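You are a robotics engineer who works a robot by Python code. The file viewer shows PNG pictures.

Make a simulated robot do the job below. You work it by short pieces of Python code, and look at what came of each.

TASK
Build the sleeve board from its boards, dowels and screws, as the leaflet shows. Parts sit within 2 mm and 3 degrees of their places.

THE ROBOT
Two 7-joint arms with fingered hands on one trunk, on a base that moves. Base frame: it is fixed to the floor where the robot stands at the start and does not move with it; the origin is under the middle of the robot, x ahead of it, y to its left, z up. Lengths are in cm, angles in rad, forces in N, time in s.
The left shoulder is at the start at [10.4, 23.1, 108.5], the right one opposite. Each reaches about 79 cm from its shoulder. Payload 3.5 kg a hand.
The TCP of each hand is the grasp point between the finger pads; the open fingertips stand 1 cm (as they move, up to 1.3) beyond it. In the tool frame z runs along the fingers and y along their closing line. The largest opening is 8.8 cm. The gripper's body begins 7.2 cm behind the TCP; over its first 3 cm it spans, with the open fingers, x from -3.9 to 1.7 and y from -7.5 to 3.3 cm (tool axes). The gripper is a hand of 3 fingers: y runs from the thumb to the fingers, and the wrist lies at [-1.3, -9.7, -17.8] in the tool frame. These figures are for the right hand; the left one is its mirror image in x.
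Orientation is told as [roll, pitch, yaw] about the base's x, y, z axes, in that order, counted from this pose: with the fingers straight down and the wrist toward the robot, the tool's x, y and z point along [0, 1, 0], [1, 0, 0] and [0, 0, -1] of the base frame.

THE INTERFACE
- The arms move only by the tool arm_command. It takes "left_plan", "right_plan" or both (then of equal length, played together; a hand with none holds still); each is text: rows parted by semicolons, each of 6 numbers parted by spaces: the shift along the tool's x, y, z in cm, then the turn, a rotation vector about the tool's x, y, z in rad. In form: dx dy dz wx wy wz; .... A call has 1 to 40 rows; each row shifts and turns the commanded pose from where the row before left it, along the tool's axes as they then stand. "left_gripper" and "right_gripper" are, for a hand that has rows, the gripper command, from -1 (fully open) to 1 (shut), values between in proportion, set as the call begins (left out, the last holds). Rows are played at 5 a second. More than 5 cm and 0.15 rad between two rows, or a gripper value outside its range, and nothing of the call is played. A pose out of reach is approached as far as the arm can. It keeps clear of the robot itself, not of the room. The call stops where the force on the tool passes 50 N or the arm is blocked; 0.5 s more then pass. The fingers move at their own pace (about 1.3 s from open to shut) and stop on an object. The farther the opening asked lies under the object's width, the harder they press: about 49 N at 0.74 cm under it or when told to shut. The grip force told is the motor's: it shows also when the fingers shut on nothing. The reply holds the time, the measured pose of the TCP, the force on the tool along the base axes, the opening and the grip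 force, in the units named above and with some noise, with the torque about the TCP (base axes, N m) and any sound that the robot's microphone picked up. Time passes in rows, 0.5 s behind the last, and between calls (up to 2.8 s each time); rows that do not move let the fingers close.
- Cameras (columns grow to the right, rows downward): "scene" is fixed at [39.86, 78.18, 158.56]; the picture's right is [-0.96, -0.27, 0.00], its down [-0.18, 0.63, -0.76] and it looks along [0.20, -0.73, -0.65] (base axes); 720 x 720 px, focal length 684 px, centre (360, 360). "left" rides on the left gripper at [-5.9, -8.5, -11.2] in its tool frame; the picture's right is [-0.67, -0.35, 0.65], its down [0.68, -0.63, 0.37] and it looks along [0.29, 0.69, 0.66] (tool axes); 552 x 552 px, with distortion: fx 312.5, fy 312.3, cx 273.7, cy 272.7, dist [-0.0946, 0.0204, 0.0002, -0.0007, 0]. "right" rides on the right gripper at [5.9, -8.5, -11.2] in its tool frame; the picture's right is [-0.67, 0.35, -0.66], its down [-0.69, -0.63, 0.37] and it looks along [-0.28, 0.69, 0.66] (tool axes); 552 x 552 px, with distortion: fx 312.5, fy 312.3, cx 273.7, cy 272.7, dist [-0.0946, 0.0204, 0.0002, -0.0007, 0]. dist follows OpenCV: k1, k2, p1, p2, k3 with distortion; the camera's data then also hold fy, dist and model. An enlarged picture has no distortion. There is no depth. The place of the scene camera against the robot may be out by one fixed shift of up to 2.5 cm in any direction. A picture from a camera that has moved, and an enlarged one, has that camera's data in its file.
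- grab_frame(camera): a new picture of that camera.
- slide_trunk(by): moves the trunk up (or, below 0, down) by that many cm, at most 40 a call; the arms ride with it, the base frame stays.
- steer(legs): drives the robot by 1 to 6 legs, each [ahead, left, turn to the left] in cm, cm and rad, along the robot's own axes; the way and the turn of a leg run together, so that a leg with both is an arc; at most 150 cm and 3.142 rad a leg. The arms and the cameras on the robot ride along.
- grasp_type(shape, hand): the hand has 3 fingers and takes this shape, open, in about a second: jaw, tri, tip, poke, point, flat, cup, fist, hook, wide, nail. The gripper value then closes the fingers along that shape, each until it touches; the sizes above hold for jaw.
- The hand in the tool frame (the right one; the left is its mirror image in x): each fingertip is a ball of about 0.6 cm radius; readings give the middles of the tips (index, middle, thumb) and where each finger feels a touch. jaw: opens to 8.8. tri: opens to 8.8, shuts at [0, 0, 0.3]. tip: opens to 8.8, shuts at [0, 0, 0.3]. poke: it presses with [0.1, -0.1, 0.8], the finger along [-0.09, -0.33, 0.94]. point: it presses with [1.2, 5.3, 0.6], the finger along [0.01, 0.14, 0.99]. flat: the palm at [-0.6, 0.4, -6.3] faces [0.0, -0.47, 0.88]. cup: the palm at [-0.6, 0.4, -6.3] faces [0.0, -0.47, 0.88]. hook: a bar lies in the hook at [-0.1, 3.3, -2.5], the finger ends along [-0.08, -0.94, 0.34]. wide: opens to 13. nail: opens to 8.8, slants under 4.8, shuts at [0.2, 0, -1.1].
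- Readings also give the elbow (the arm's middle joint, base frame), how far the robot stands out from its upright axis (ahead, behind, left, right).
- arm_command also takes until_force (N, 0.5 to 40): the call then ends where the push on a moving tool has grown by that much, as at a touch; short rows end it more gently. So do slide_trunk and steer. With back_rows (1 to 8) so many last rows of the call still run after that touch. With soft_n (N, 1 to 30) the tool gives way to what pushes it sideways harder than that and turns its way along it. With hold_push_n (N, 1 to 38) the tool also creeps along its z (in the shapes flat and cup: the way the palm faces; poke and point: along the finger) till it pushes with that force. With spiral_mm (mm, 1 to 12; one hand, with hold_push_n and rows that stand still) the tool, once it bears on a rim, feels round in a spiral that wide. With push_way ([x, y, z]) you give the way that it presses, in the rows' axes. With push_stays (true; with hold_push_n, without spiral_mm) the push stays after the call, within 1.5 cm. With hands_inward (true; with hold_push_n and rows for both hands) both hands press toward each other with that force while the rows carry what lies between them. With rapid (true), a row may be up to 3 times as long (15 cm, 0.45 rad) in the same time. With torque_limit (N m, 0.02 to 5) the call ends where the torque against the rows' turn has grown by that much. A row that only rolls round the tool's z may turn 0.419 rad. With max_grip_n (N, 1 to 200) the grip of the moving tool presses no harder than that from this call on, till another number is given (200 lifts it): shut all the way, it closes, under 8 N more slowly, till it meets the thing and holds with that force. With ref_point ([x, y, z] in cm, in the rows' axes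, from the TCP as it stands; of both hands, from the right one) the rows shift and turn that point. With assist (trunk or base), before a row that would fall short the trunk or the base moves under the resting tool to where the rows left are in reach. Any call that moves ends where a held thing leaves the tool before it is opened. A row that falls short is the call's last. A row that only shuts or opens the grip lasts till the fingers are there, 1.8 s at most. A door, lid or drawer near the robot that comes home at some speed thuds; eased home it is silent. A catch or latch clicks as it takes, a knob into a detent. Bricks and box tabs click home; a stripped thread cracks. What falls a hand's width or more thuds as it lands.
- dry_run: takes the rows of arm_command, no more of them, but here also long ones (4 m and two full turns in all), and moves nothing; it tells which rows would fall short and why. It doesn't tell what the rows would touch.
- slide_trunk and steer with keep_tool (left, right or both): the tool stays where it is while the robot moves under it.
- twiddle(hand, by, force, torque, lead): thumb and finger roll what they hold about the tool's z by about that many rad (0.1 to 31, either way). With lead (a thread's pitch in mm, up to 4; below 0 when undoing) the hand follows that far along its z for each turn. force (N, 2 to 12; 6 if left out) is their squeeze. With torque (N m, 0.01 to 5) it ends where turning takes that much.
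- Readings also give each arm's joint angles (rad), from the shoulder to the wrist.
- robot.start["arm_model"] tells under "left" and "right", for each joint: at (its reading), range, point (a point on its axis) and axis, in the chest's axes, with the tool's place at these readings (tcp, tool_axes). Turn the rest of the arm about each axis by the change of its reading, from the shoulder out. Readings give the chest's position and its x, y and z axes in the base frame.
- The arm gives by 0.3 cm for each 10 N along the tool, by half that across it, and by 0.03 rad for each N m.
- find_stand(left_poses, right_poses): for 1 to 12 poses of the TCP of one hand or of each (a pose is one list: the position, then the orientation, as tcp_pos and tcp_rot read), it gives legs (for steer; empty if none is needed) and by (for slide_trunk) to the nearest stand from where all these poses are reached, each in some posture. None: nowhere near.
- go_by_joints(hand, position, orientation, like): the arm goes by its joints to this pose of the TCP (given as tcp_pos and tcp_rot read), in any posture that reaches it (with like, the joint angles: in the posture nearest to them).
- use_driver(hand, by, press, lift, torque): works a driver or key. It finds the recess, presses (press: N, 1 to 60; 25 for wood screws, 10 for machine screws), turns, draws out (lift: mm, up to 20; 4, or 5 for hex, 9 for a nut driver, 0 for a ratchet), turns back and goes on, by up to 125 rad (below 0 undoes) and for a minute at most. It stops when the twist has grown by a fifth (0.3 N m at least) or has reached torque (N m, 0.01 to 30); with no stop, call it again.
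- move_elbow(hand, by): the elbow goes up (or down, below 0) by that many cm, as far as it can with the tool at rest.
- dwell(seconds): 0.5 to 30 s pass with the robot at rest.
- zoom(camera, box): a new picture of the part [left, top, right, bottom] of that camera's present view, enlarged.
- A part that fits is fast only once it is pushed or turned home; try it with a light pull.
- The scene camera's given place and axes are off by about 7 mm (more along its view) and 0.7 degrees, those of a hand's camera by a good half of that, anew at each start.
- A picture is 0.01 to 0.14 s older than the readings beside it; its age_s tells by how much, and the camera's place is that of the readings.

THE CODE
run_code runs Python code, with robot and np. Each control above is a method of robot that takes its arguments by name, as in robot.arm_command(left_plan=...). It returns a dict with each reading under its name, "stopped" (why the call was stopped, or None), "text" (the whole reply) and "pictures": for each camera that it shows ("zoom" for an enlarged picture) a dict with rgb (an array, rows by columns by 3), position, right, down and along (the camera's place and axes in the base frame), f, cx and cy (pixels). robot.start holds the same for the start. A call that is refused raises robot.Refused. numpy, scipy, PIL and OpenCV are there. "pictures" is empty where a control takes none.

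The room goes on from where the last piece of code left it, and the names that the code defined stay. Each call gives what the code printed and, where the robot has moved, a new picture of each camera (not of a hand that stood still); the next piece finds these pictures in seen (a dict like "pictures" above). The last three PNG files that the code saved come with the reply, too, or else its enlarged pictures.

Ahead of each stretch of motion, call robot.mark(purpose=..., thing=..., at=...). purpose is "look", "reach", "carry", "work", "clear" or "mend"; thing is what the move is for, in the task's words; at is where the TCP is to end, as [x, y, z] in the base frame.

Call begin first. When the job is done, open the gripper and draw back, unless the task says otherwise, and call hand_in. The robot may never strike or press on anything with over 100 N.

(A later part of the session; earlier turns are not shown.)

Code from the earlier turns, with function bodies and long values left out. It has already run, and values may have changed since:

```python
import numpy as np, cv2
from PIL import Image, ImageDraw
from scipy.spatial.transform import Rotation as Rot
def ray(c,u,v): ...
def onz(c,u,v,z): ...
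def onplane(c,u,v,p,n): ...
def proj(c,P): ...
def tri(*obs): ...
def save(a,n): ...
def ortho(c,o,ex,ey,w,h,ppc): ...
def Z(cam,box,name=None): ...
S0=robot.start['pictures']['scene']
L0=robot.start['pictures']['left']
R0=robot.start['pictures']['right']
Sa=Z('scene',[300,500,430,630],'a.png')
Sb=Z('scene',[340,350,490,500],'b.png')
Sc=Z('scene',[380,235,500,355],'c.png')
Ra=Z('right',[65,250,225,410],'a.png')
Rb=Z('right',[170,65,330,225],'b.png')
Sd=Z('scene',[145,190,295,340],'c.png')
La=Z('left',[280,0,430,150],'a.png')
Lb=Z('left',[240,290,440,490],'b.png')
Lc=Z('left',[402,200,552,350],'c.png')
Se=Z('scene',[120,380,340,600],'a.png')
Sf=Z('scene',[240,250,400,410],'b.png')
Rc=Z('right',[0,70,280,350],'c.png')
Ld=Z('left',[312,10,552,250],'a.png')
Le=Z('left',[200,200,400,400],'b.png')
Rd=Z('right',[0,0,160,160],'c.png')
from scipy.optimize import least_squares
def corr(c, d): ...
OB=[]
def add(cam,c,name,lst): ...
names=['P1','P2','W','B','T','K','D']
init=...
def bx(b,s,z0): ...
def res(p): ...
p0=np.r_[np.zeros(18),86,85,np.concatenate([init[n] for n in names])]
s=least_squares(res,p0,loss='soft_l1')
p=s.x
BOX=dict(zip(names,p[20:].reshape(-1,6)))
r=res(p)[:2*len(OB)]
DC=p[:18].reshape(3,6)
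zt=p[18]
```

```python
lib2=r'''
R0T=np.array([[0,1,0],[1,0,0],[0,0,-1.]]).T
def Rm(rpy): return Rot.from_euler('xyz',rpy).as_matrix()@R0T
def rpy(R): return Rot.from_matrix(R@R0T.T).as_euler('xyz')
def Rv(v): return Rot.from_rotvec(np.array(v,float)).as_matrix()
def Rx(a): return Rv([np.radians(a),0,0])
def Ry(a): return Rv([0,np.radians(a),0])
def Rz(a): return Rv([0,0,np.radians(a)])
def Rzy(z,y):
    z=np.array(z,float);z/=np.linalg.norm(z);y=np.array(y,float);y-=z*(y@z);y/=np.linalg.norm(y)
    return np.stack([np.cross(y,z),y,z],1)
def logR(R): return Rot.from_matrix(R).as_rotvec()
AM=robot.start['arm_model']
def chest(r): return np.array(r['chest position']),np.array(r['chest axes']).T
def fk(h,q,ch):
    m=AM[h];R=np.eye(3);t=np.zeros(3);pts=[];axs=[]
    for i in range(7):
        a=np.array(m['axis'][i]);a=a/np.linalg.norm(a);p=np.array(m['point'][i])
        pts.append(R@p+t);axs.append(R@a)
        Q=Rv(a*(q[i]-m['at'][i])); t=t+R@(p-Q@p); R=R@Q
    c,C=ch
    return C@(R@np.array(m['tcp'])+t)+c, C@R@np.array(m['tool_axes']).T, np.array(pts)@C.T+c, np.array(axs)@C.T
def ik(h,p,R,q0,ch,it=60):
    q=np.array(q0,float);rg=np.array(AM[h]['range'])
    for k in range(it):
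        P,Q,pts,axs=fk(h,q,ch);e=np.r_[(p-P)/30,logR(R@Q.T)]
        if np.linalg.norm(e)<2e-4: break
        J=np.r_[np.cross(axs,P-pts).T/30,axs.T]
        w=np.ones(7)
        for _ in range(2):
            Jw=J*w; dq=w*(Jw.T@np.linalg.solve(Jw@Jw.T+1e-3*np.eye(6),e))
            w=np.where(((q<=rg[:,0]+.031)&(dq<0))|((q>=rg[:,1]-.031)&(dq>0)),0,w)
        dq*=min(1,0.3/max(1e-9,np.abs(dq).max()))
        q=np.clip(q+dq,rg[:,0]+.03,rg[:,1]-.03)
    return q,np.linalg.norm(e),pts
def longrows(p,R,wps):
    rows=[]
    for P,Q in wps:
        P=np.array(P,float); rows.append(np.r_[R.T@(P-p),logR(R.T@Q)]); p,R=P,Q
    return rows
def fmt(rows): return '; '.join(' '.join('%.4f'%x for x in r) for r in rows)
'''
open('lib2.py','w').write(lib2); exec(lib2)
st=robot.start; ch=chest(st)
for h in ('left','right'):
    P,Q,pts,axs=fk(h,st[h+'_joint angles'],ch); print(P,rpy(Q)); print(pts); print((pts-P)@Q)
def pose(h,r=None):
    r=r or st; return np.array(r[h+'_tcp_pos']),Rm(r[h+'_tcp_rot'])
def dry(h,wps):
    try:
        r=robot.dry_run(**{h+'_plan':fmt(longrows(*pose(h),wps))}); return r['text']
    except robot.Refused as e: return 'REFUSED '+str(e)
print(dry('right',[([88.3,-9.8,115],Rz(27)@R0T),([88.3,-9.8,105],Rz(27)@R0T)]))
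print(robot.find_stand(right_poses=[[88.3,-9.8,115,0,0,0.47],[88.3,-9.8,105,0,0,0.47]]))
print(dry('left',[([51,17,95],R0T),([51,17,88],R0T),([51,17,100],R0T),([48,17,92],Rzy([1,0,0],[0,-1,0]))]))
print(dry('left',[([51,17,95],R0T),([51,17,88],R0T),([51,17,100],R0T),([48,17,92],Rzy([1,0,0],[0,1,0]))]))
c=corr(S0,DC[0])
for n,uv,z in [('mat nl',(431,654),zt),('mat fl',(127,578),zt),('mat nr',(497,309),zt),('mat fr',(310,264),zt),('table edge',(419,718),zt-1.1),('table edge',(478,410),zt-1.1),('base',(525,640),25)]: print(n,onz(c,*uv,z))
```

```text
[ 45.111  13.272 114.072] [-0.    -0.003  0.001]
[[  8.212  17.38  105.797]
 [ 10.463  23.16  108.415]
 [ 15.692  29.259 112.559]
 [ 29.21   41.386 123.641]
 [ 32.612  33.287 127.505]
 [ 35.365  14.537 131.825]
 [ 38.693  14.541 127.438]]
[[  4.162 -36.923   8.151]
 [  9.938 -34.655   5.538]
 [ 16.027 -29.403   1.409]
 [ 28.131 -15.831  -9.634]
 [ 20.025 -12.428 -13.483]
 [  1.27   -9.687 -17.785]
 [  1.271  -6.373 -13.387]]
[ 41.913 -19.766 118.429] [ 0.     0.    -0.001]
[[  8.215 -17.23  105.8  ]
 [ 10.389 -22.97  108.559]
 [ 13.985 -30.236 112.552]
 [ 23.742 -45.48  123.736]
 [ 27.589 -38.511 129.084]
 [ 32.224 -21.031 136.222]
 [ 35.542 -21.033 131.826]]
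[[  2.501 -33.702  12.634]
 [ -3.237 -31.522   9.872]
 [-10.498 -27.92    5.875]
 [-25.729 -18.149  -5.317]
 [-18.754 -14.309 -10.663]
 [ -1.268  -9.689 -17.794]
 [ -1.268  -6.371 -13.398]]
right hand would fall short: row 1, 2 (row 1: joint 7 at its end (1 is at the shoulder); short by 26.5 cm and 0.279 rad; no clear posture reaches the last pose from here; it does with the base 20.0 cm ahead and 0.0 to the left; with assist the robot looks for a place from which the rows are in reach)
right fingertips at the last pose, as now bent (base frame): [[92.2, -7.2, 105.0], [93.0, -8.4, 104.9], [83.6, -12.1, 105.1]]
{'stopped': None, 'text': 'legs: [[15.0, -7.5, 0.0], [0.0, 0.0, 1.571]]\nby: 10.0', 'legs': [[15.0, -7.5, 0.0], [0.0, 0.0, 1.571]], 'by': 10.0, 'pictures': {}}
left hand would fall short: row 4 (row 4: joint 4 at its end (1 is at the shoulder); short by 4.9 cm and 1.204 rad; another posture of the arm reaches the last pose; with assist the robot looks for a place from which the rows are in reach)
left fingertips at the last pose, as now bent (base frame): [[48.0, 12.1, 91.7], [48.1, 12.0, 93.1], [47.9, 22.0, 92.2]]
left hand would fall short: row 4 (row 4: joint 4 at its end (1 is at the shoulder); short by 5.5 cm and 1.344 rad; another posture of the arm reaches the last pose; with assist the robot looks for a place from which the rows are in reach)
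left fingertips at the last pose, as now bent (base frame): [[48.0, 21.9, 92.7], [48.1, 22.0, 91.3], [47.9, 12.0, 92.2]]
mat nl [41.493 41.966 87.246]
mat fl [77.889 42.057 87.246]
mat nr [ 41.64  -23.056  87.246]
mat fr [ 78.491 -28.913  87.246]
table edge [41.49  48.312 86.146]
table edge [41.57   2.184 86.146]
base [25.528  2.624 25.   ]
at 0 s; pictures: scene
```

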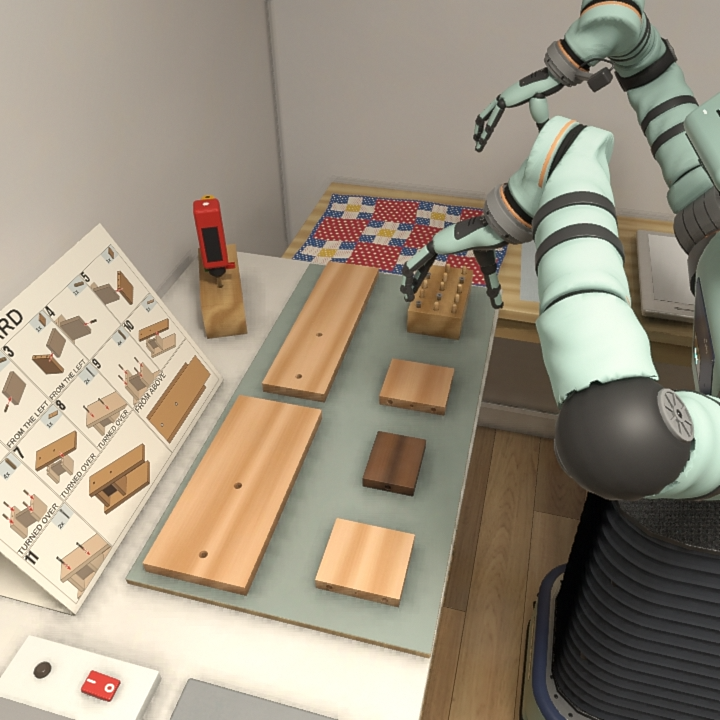

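```python
def mark_pts(c,pts,name,col=(255,0,0),lines=None,img=None):
    im=Image.fromarray(c['rgb']) if img is None else img; d=ImageDraw.Draw(im)
    for q in proj(c,np.array(pts,float).reshape(-1,3)):
        d.line([q[0]-5,q[1],q[0]+5,q[1]],fill=col);d.line([q[0],q[1]-5,q[0],q[1]+5],fill=col)
    if name: im.save(name)
    return im
for h,box,n in (('right',[450,0,680,230],'a.png'),('left',[390,100,650,360],'b.png')):
    c=corr(Z('scene',box),DC[0]); P,R=pose(h); _,_,pts,_=fk(h,st[h+'_joint angles'],ch)
    sg=1 if h=='right' else -1
    mark_pts(c,np.r_[pts,[P],P+np.array(st[h+'_fingertips'])@R.T,[P+R@[5.9*sg,-8.5,-11.2]]],n)
    print(h,c['f']/np.linalg.norm(pts[6]-c['position']),'px/cm')
Z('scene',[400,330,720,650],'c.png');
```

```text
right 20.768647316671235 px/cm
left 26.61893692735928 px/cm
at 0 s; pictures: a.png, b.png, c.png
```

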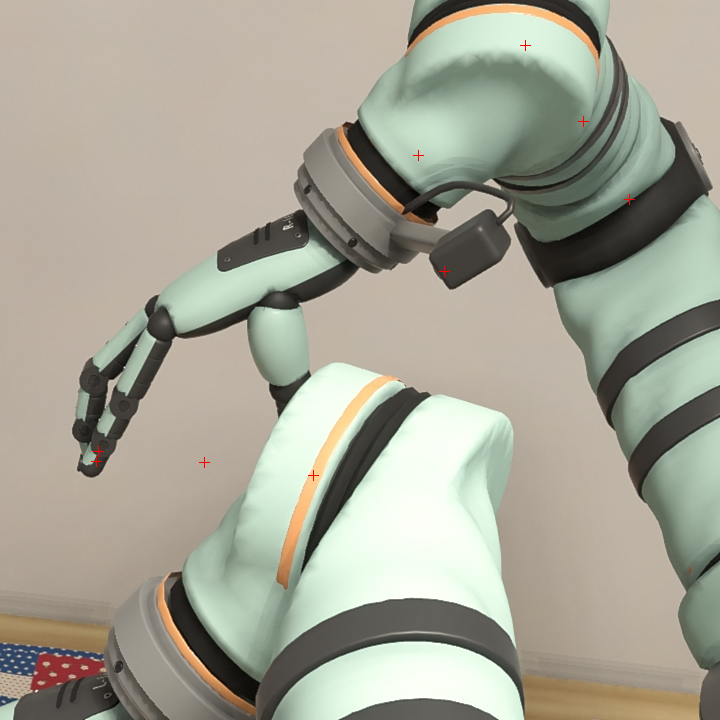

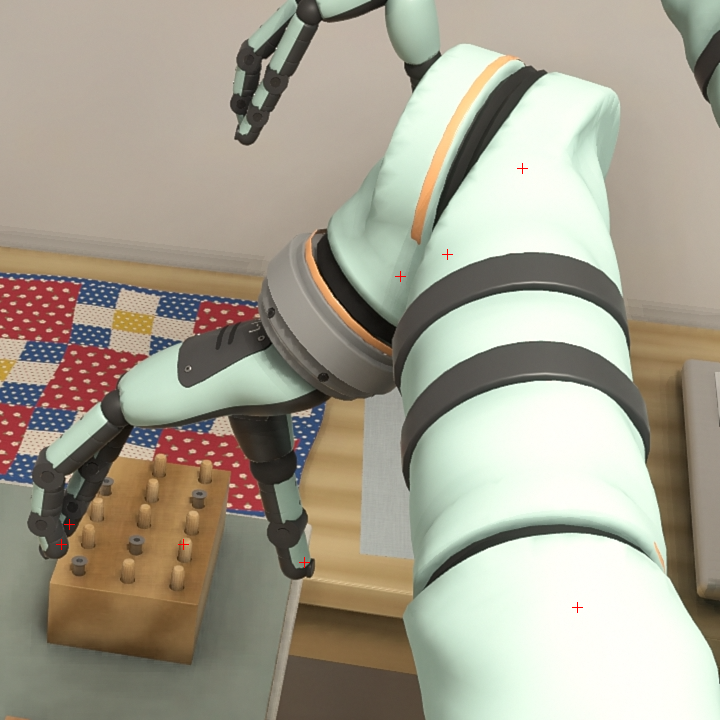

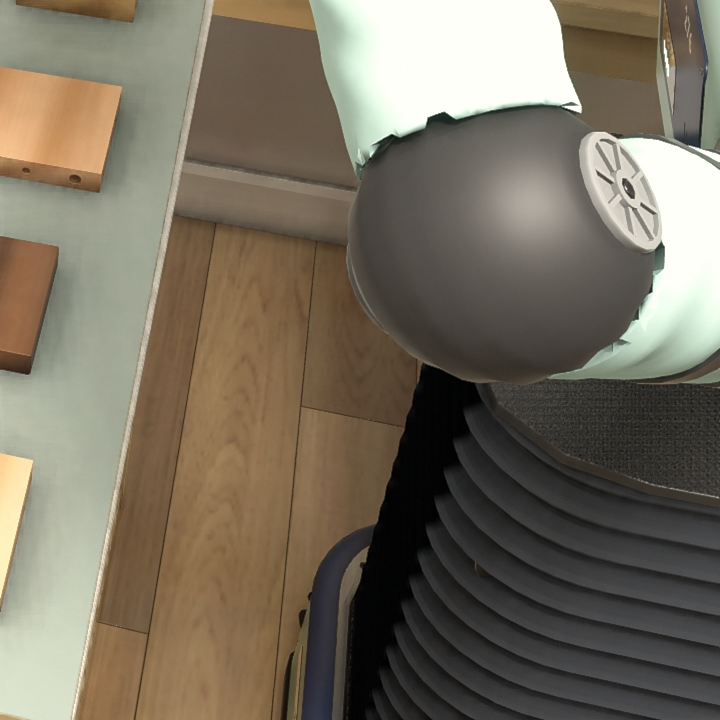

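```python
rng=np.random.default_rng(0)
def postures(h,p,R,ch,n=60):
    rg=np.array(AM[h]['range']);out=[]
    for k in range(n):
        q,e,pts=ik(h,np.array(p,float),R,rng.uniform(rg[:,0],rg[:,1]),ch,100)
        if e<1e-3: out.append((q,pts))
    return out
def show(h,p,R,ch,n=40,m=8):
    o=postures(h,p,R,ch,n);rg=np.array(AM[h]['range'])
    o.sort(key=lambda t:(np.sign(t[0][5]),t[1][3][2]))
    print(h,p,'n',len(o), 'wrist',o[0][1][5] if o else None)
    for q,pts in o[::max(1,len(o)//m)]: print('   ',np.round(q,2),'elbow',np.round(pts[3]),'marg',round(float(np.minimum(q-rg[:,0],rg[:,1]-q).min()),2))
show('left',[51,17,88],R0T,ch)
for yw in (0,-35):
    show('left',[47.5,17,91.5],Rz(yw)@Rzy([1,0,0],[0,1,0]),ch)
for yw in (0,25):
    show('left',[47.5,17,93.3],Rz(yw)@Rzy([1,0,0],[0,-1,0]),ch)
```

```text
left [51, 17, 88] n 17 wrist [ 41.311  18.271 105.784]
    [ 0.79 -0.04  0.08  2.19  1.11 -2.83  1.31] elbow [27. 20. 81.] marg 0.03
    [ 0.8   0.33 -0.13  2.19  1.45 -2.78  1.7 ] elbow [28. 30. 83.] marg 0.08
    [ 0.94  0.8  -0.45  2.2   1.48 -2.3   1.81] elbow [30. 41. 91.] marg 0.32
    [ 1.04  0.95 -0.61  2.2   1.47 -2.1   1.84] elbow [31. 43. 96.] marg 0.31
    [ 2.44  1.06 -2.38  2.21  1.18 -0.9   2.14] elbow [ 31.  37. 126.] marg 0.19
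    [ 2.56  0.95 -2.53  2.2   1.1  -0.75  2.24] elbow [ 31.  33. 128.] marg 0.03
    [ 0.81 -0.19  0.17  2.19  1.67  2.71  1.85] elbow [26. 16. 82.] marg 0.15
    [ 1.28  1.15 -0.94  2.22 -2.83  1.8  -2.39] elbow [ 31.  45. 103.] marg 0.03
    [ 2.19  1.2  -2.05  2.22 -2.48  1.14 -1.72] elbow [ 32.  41. 121.] marg 0.29
left [47.5, 17, 91.5] n 22 wrist [29.715  7.314 90.231]
    [ 0.23  0.01 -0.6   2.23 -0.94 -1.62  2.97] elbow [10. 22. 76.] marg 0.03
    [ 0.23  0.01 -0.6   2.23 -0.94 -1.62  2.97] elbow [10. 22. 76.] marg 0.03
    [ 0.22 -0.01 -0.59  2.23 -0.96 -1.59  2.96] elbow [10. 22. 76.] marg 0.05
    [ 0.11 -0.18 -0.52  2.22 -1.14 -1.33  2.84] elbow [ 7. 17. 76.] marg 0.16
    [-0.   -0.37 -0.46  2.22 -1.33 -1.05  2.74] elbow [ 4. 12. 78.] marg 0.03
    [ 2.38  0.04 -2.53  2.23  2.05 -2.21 -0.61] elbow [ 35.   8. 118.] marg 0.03
    [ 0.26  0.05 -0.62  2.23  1.22  1.69 -1.16] elbow [11. 24. 76.] marg 0.28
    [ 0.02 -0.33 -0.47  2.22  1.25  1.1  -0.98] elbow [ 4. 13. 78.] marg 0.07
    [-0.   -0.37 -0.46  2.21  1.25  1.05 -0.96] elbow [ 4. 12. 78.] marg 0.03
    [ 0.6   0.44 -0.91  2.25  0.97  2.54 -1.5 ] elbow [22. 33. 80.] marg 0.27
    [ 2.38  0.03 -2.53  2.23 -2.66  2.2   0.97] elbow [ 35.   8. 118.] marg 0.03
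left [47.5, 17, 91.5] n 20 wrist [27.375 19.266 90.229]
    [-0.01  0.09 -0.25  2.46 -0.28 -0.79  2.19] elbow [ 3. 26. 76.] marg 0.06
    [ 0.04  0.26 -0.32  2.46 -0.37 -0.91  2.46] elbow [ 5. 31. 77.] marg 0.05
    [-0.08 -0.29 -0.11  2.45  0.12 -0.66  1.48] elbow [ 2. 15. 78.] marg 0.06
    [ 0.38  0.87 -0.73  2.48 -0.33 -1.5  -2.97] elbow [16. 45. 85.] marg 0.03
    [ 0.39  0.88 -0.75  2.48 -0.32 -1.52 -2.95] elbow [16. 45. 85.] marg 0.03
    [ 0.45  0.94 -0.81  2.48 -0.29 -1.59 -2.87] elbow [18. 46. 87.] marg 0.03
    [ 1.84  0.91 -2.36  2.48  0.9  -2.83 -1.05] elbow [ 38.  37. 111.] marg 0.03
    [-0.06 -0.17 -0.16  2.45  2.75  0.68 -1.77] elbow [ 2. 19. 77.] marg 0.06
    [ 0.16  0.57 -0.48  2.47  2.09  1.17 -0.9 ] elbow [ 9. 39. 79.] marg 0.05
    [ 0.44  0.93 -0.81  2.48  1.91  1.58 -0.67] elbow [17. 46. 87.] marg 0.03
left [47.5, 17, 93.3] n 5 wrist [29.714 26.684 94.571]
    [-1.12  2.41  0.75  2.41 -0.6  -1.28  1.28] elbow [ 26.  46. 116.] marg 0.03
    [-1.12  2.41  0.75  2.41 -0.6  -1.28  1.28] elbow [ 26.  46. 116.] marg 0.03
    [-1.12  2.41  0.75  2.41 -0.6  -1.28  1.28] elbow [ 26.  46. 116.] marg 0.03
    [-0.94  2.54  0.54  2.42 -0.52 -1.45  1.44] elbow [ 28.  43. 118.] marg 0.03
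    [-1.04  2.46  0.66  2.41  1.81  1.34 -2.56] elbow [ 26.  45. 117.] marg 0.1
left [47.5, 17, 93.3] n 0 wrist None
at 0 s; pictures: none, as the robot has not moved
```

```python
a=tri((corr(S0,DC[0]),100,223),(corr(L0,DC[1]),205,66))[0]; b=tri((corr(S0,DC[0]),224,380),(corr(L0,DC[1]),333,188))[0]
c=onz(corr(S0,DC[0]),76,614,b[2]); 
ex=(b-c)/np.linalg.norm(b-c); ey=(b-a); ey-=ex*(ey@ex); H=np.linalg.norm(ey); ey/=H; W=np.linalg.norm(b-c); o=a-ex*W
print(a,b,c,W,H); LEAF=(o,ex,ey)
def panel(u,v,w,h,ppc=90,cam='scene',k=0,base=S0):
    P=np.array([o+ex*(u+i*w)+ey*(v+j*h) for i in (0,1) for j in (0,1)]); q=proj(corr(base,DC[k]),P)
    lo=q.min(0);s=max((q.max(0)-lo).max(),60);lo=np.maximum(lo,0)
    z=corr(Z(cam,[lo[0],lo[1],lo[0]+s,lo[1]+s]),DC[k])
    return ortho(z,o+ex*u+ey*v,ex,ey,w,h,ppc)
save(np.concatenate([panel(16.3,2.6,8.3,8.8),panel(32,2.6,8.5,8.8)],1),'a.png')
save(np.concatenate([panel(0.5,11.3,8.3,8.8),panel(24.2,11.3,8.3,8.8)],1),'b.png')
save(np.concatenate([panel(8.3,11.3,8.3,8.8),panel(32,11.3,8.3,8.8)],1),'c.png')
for q in [(52,380),(141,320)]:
    b=BOX['P2'];print(onplane(corr(Rc,DC[2]),*q,bx(b,(0,-1,0),zt),[-np.sin(b[2]),np.cos(b[2]),0])-bx(b,(0,-1,0),zt))
```

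```text
[ 96.363   5.768 112.321] [81.527  5.799 86.398] [81.639 47.288 86.398] 41.48841121335701 29.8682847090587
[-3.169 -0.018  0.553]
[3.152 0.018 1.088]
at 0 s; pictures: a.png, b.png, c.png
```

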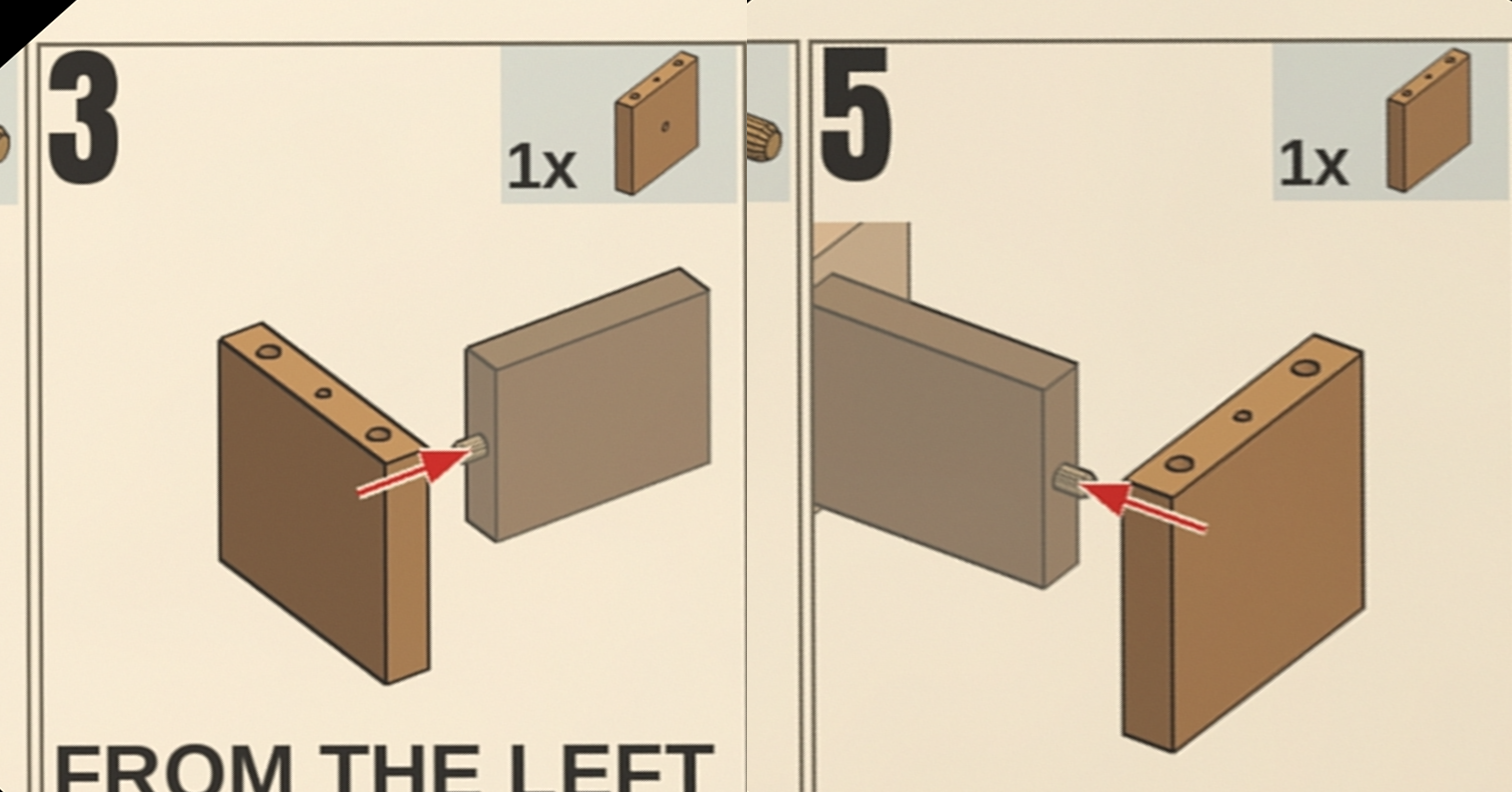

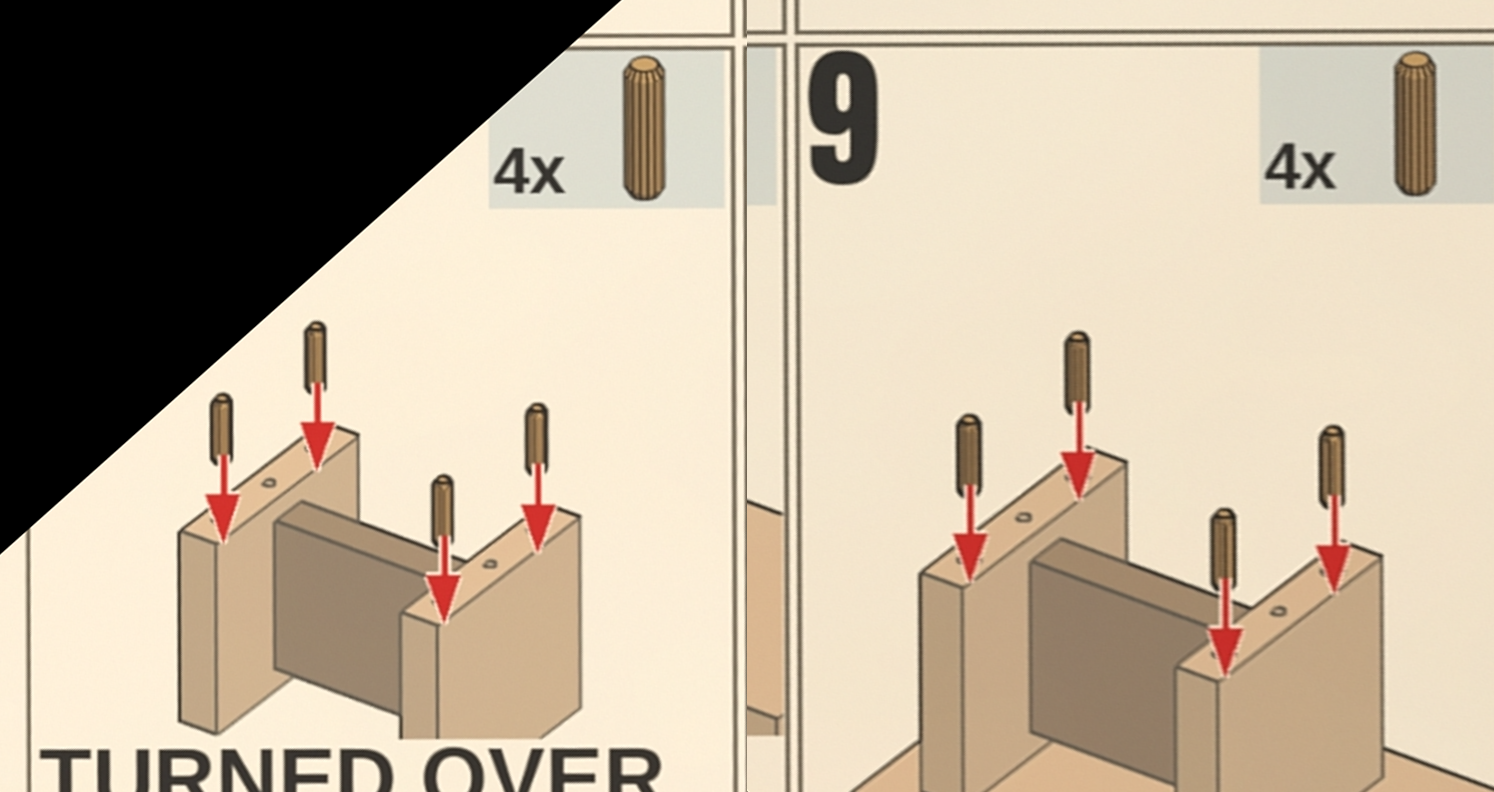

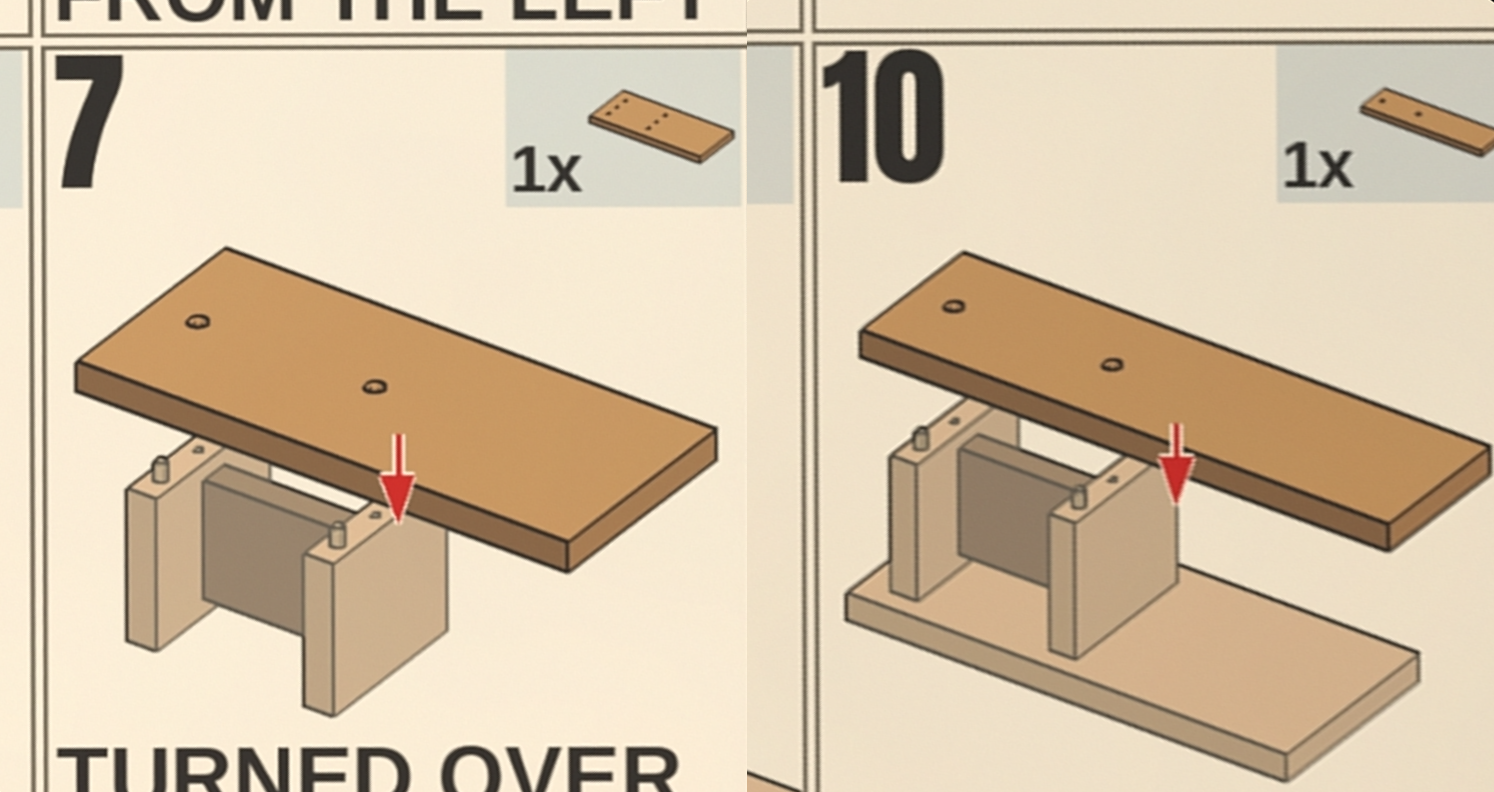

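```python
lib3=r'''
from scipy.ndimage import map_coordinates, gaussian_filter
from scipy.optimize import least_squares
import itertools
CAMS=['scene','left','right']
def cc(c,d=None):
    """corrected camera; correction is in the camera's own axes"""
    d=CAL[c['cam']] if d is None else d
    A=np.stack([c['right'],c['down'],c['along']],1); u,s,vt=np.linalg.svd(A); A=u@vt
    c=dict(c); c['position']=np.array(c['position'])+A@d[:3]; c['right'],c['down'],c['along']=(A@Rv(d[3:6])).T
    return c
def grab(cam):
    c=robot.grab_frame(camera=cam)['pictures'][cam]; c['cam']=cam; return c
def ZZ(cam,box):
    c=robot.zoom(camera=cam,box=[int(round(b)) for b in box])['pictures']['zoom']; c['cam']=cam; return c
def look(cam,P,pad=1.15,base=None,mins=None):
    base=base or grab(cam); N=720 if cam=='scene' else 552
    q=proj(cc(base),np.array(P,float).reshape(-1,3)); q=np.clip(q,0,N)
    m=(q.min(0)+q.max(0))/2; s=min(N,max((q.max(0)-q.min(0)).max()*pad,mins or N/6))
    lo=np.clip(m-s/2,0,N-s); lo=np.floor(lo); s=min(int(round(s)),N)
    return ZZ(cam,[lo[0],lo[1],min(N,lo[0]+s),min(N,lo[1]+s)])
SG=np.array(list(itertools.product((-1,1),repeat=3)),float)
def corners(o): return np.concatenate([o['p']+(np.array(c)+SG*h)@o['R'].T for c,h in o['boxes']])
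def hidden(o,cam,P):
    O=o['R'].T@(cam-o['p']); D=(P-cam)@o['R']; out=np.zeros(len(P),bool)
    for c,h in o['boxes']:
        h=np.array(h)-0.02
        with np.errstate(divide='ignore',invalid='ignore'):
            t1=(c-h-O)/D;t2=(c+h-O)/D
        tn=np.minimum(t1,t2).max(1);tf=np.maximum(t1,t2).min(1)
        out|=(tn<tf)&(tn<0.999)&(tf>0)
    return out
def vis_edges(o,cam,minang=0.03):
    O=o['R'].T@(cam-o['p']);E=[]
    for c,h in o['boxes']:
        c=np.array(c,float);h=np.array(h,float);d=np.linalg.norm(O-c)
        for a in range(3):
            i,j=[k for k in range(3) if k!=a]
            for si in (-1,1):
                for sj in (-1,1):
                    vi=si*(O[i]-c[i])-h[i];vj=sj*(O[j]-c[j])-h[j]
                    if vi>0 or vj>0:
                        A=c.copy();A[i]+=si*h[i];A[j]+=sj*h[j];B=A.copy();A[a]-=h[a];B[a]+=h[a]
                        amb=(0<vi<minang*d) or (0<vj<minang*d)
                        if not amb: E.append((A,B))
    return E
def find_edges(c,o,w,others=(),ming=2.5,tol=0.8):
    """returns list of (A,B,u1,u2,n)"""
    k=cc(c); 
    if '_g' not in c: c['_g']=gaussian_filter(c['rgb'].astype(np.float32),(0.8,0.8,0))
    G=c['_g'];N=G.shape[0];out=[]
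    for A,B in vis_edges(o,k['position']):
        a,b=o['p']+o['R']@A,o['p']+o['R']@B
        if min((a-k['position'])@k['along'],(b-k['position'])@k['along'])<1: continue
        ua,ub=proj(k,a),proj(k,b);L=np.linalg.norm(ub-ua)
        if L<25: continue
        n=int(min(200,L/4));mg=min(.2,max(.04,0.25/np.linalg.norm(B-A)));t=np.linspace(mg,1-mg,n);P=a+t[:,None]*(b-a);U=proj(k,P)
        ok=(U.min(1)>w+3)&(U.max(1)<N-w-4)&~hidden(o,k['position'],P)
        for x in others: ok&=~hidden(x,k['position'],P)
        U=U[ok]
        if len(U)<6: continue
        e=(ub-ua)/L;nn=np.array([-e[1],e[0]]);s=np.arange(-w-1,w+1.01,.5)
        X=U[:,None,:]+s[None,:,None]*nn
        I=sum(np.stack([map_coordinates(G[...,ch_],[X[...,1]+q*e[1],X[...,0]+q*e[0]],order=1,mode='nearest') for ch_ in range(3)],-1) for q in (-1.5,0,1.5))/3
        g=np.linalg.norm(I[:,2:]-I[:,:-2],axis=2);s=s[1:-1]
        gw=g*np.exp(-0.5*(s/(w*0.9))**2)
        m=gw.argmax(1);good=(m>0)&(m<len(s)-1);m=np.clip(m,1,len(s)-2);r=np.arange(len(U))
        for _ in range(3): m=np.clip(m+np.where(g[r,m+1]>g[r,m],1,np.where(g[r,m-1]>g[r,m],-1,0)),1,len(s)-2)
        g0,g1,g2=g[r,m-1],g[r,m],g[r,m+1];off=s[m]+0.5*np.clip(0.5*(g0-g2)/np.minimum(g0-2*g1+g2,-1e-6),-1,1)
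        good&=g1>ming; T=(U-ua)@e; T,off=T[good],off[good]
        if len(T)<6: continue
        best=None
        for _ in range(80):
            i,j=rng.choice(len(T),2,replace=False)
            if abs(T[i]-T[j])<12: continue
            sl=(off[j]-off[i])/(T[j]-T[i])
            if abs(sl)>0.08: continue
            inl=np.abs(off-off[i]-sl*(T-T[i]))<tol
            if best is None or inl.sum()>best.sum(): best=inl
        if best is None or best.sum()<max(6,0.3*len(U)): continue
        pf=np.polyfit(T[best],off[best],1);t1,t2=np.percentile(T[best],[12,88])
        out.append((A,B,ua+e*t1+nn*np.polyval(pf,t1),ua+e*t2+nn*np.polyval(pf,t2),int(best.sum())))
    return out
def edge_res(k,p,R,E):
    if not E: return np.zeros(0)
    A=np.array([e[0] for e in E])@R.T+p;B=np.array([e[1] for e in E])@R.T+p
    a,b=proj(k,A),proj(k,B);e=b-a;e/=np.linalg.norm(e,axis=1)[:,None];n=np.stack([-e[:,1],e[:,0]],1)
    w=np.array([min(1,np.sqrt(x[4]/25)) for x in E])
    return np.concatenate([((np.array([x[i] for x in E])-a)*n).sum(1)*w for i in (2,3)])
def draw(c,objs=(),E=(),pts=(),name=None,circ=()):
    k=cc(c);im=Image.fromarray(c['rgb']);d=ImageDraw.Draw(im)
    for o in objs:
        for A,B in vis_edges(o,k['position'],0):
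            P=o['p']+(A+np.linspace(0,1,40)[:,None]*(B-A))@o['R'].T
            P=P[~hidden(o,k['position'],P)&((P-k['position'])@k['along']>1)]
            for q in proj(k,P): d.point([q[0],q[1]],fill=(0,0,255));d.point([q[0]+1,q[1]],fill=(0,0,255))
    for e in E:
        for q in e[2:4]: d.ellipse([q[0]-2,q[1]-2,q[0]+2,q[1]+2],outline=(0,255,0))
    for P in pts:
        q=proj(k,P);d.line([q[0]-5,q[1],q[0]+5,q[1]],fill=(255,0,0));d.line([q[0],q[1]-5,q[0],q[1]+5],fill=(255,0,0))
    for P,n,r in circ:
        n=np.array(n,float);u=np.cross(n,[.3,.5,.8]);u/=np.linalg.norm(u);v=np.cross(n,u);t=np.linspace(0,2*np.pi,28,endpoint=False)[:,None]
        for q in proj(k,np.array(P)+r*(np.cos(t)*u+np.sin(t)*v)): d.point([q[0],q[1]],fill=(0,255,255));d.point([q[0]+1,q[1]],fill=(0,255,255))
    if name: im.save(name)
    return np.array(im)
def sheet(ims,name,cols=3,s=552):
    ims=[cv2.resize(i,(s,s),interpolation=cv2.INTER_AREA) if i.shape[0]!=s else i for i in ims]
    cols=min(cols,len(ims))
    while len(ims)%cols: ims.append(np.zeros_like(ims[0]))
    save(np.concatenate([np.concatenate(ims[i:i+cols],1) for i in range(0,len(ims),cols)],0),name)
def mk(p,R,*boxes): return dict(p=np.array(p,float),R=np.array(R,float),boxes=[(np.array(c,float),np.array(s,float)/2) for c,s in boxes])
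def fit(o,cs,flat=False,ws=(20,10,5,4),others=(),sp=1.0,sr=0.1,verbose=True):
    """fit pose of o to zoom pictures cs. flat: only x,y,yaw"""
    o=dict(o);p0,R0=o['p'].copy(),o['R'].copy();ks=[cc(c) for c in cs]
    m=np.array([1,1,0,0,0,1.]) if flat is True else (np.ones(6) if flat is False else np.array(flat,float));x=np.zeros(6)
    for w in ws:
        Es=[find_edges(c,o,w,others) for c in cs]
        def f(x):
            y=x*m; return np.concatenate([edge_res(k,p0+y[:3],Rv(y[3:])@R0,E) for k,E in zip(ks,Es)]+[x[:3]/sp,x[3:]/sr])
        s=least_squares(f,x,loss='cauchy',f_scale=max(1.,w/4));x=s.x;o['p']=p0+(x*m)[:3];o['R']=Rv((x*m)[3:])@R0
    if verbose:
        sd=np.sqrt(np.diag(np.linalg.inv(s.jac.T@s.jac)))*m
        print('fit p',o['p'],'d',(x*m)[:3],'drot deg',np.degrees((x*m)[3:]).round(2),'edges',[len(E) for E in Es],'med px',[round(float(np.median(np.abs(edge_res(k,o['p'],o['R'],E)))),2) if E else None for k,E in zip(ks,Es)],'sd',sd[:3].round(3),np.degrees(sd[3:]).round(2))
    return o,Es
'''
open('lib3.py','w').write(lib3); exec(lib3)
CAL={}
for i,(n,c) in enumerate(zip(CAMS,(S0,L0,R0))):
    A=np.stack([c['right'],c['down'],c['along']],1); CAL[n]=np.r_[A.T@DC[i][:3],A.T@DC[i][3:]]; c['cam']=n
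DIM={'P1':(10,9,1.8),'P2':(10,9,1.8),'W':(7,9,1.8),'B':(13,30,1.8),'T':(10,36,1.8),'K':(9,15,4.5),'D':(7,19,7)}
OBJ={n:mk([b[0],b[1],(zt if n!='D' else 86.096)+b[5]/2],Rv([0,0,b[2]]),([0,0,0],b[3:6])) for n,b in BOX.items()}
SN=[]  # snapshots for calibration: (pic, objname, stop id)
plan={'scene':names,'left':['P1','P2','W','B','T','D'],'right':['P2','B','T','K','D']}
ims=[]
for cam,base in zip(CAMS,(S0,L0,R0)):
    for n in plan[cam]:
        c=look(cam,corners(OBJ[n]),base=base);E=find_edges(c,OBJ[n],5,[OBJ[m] for m in names if m!=n]);SN.append(dict(c=c,n=n,E=E,stop=cam+'0'));ims.append(draw(c,[OBJ[n]],E))
sheet(ims[:9],'a.png');sheet(ims[9:],'b.png')
```

```text
at 0 s; pictures: a.png, b.png
```

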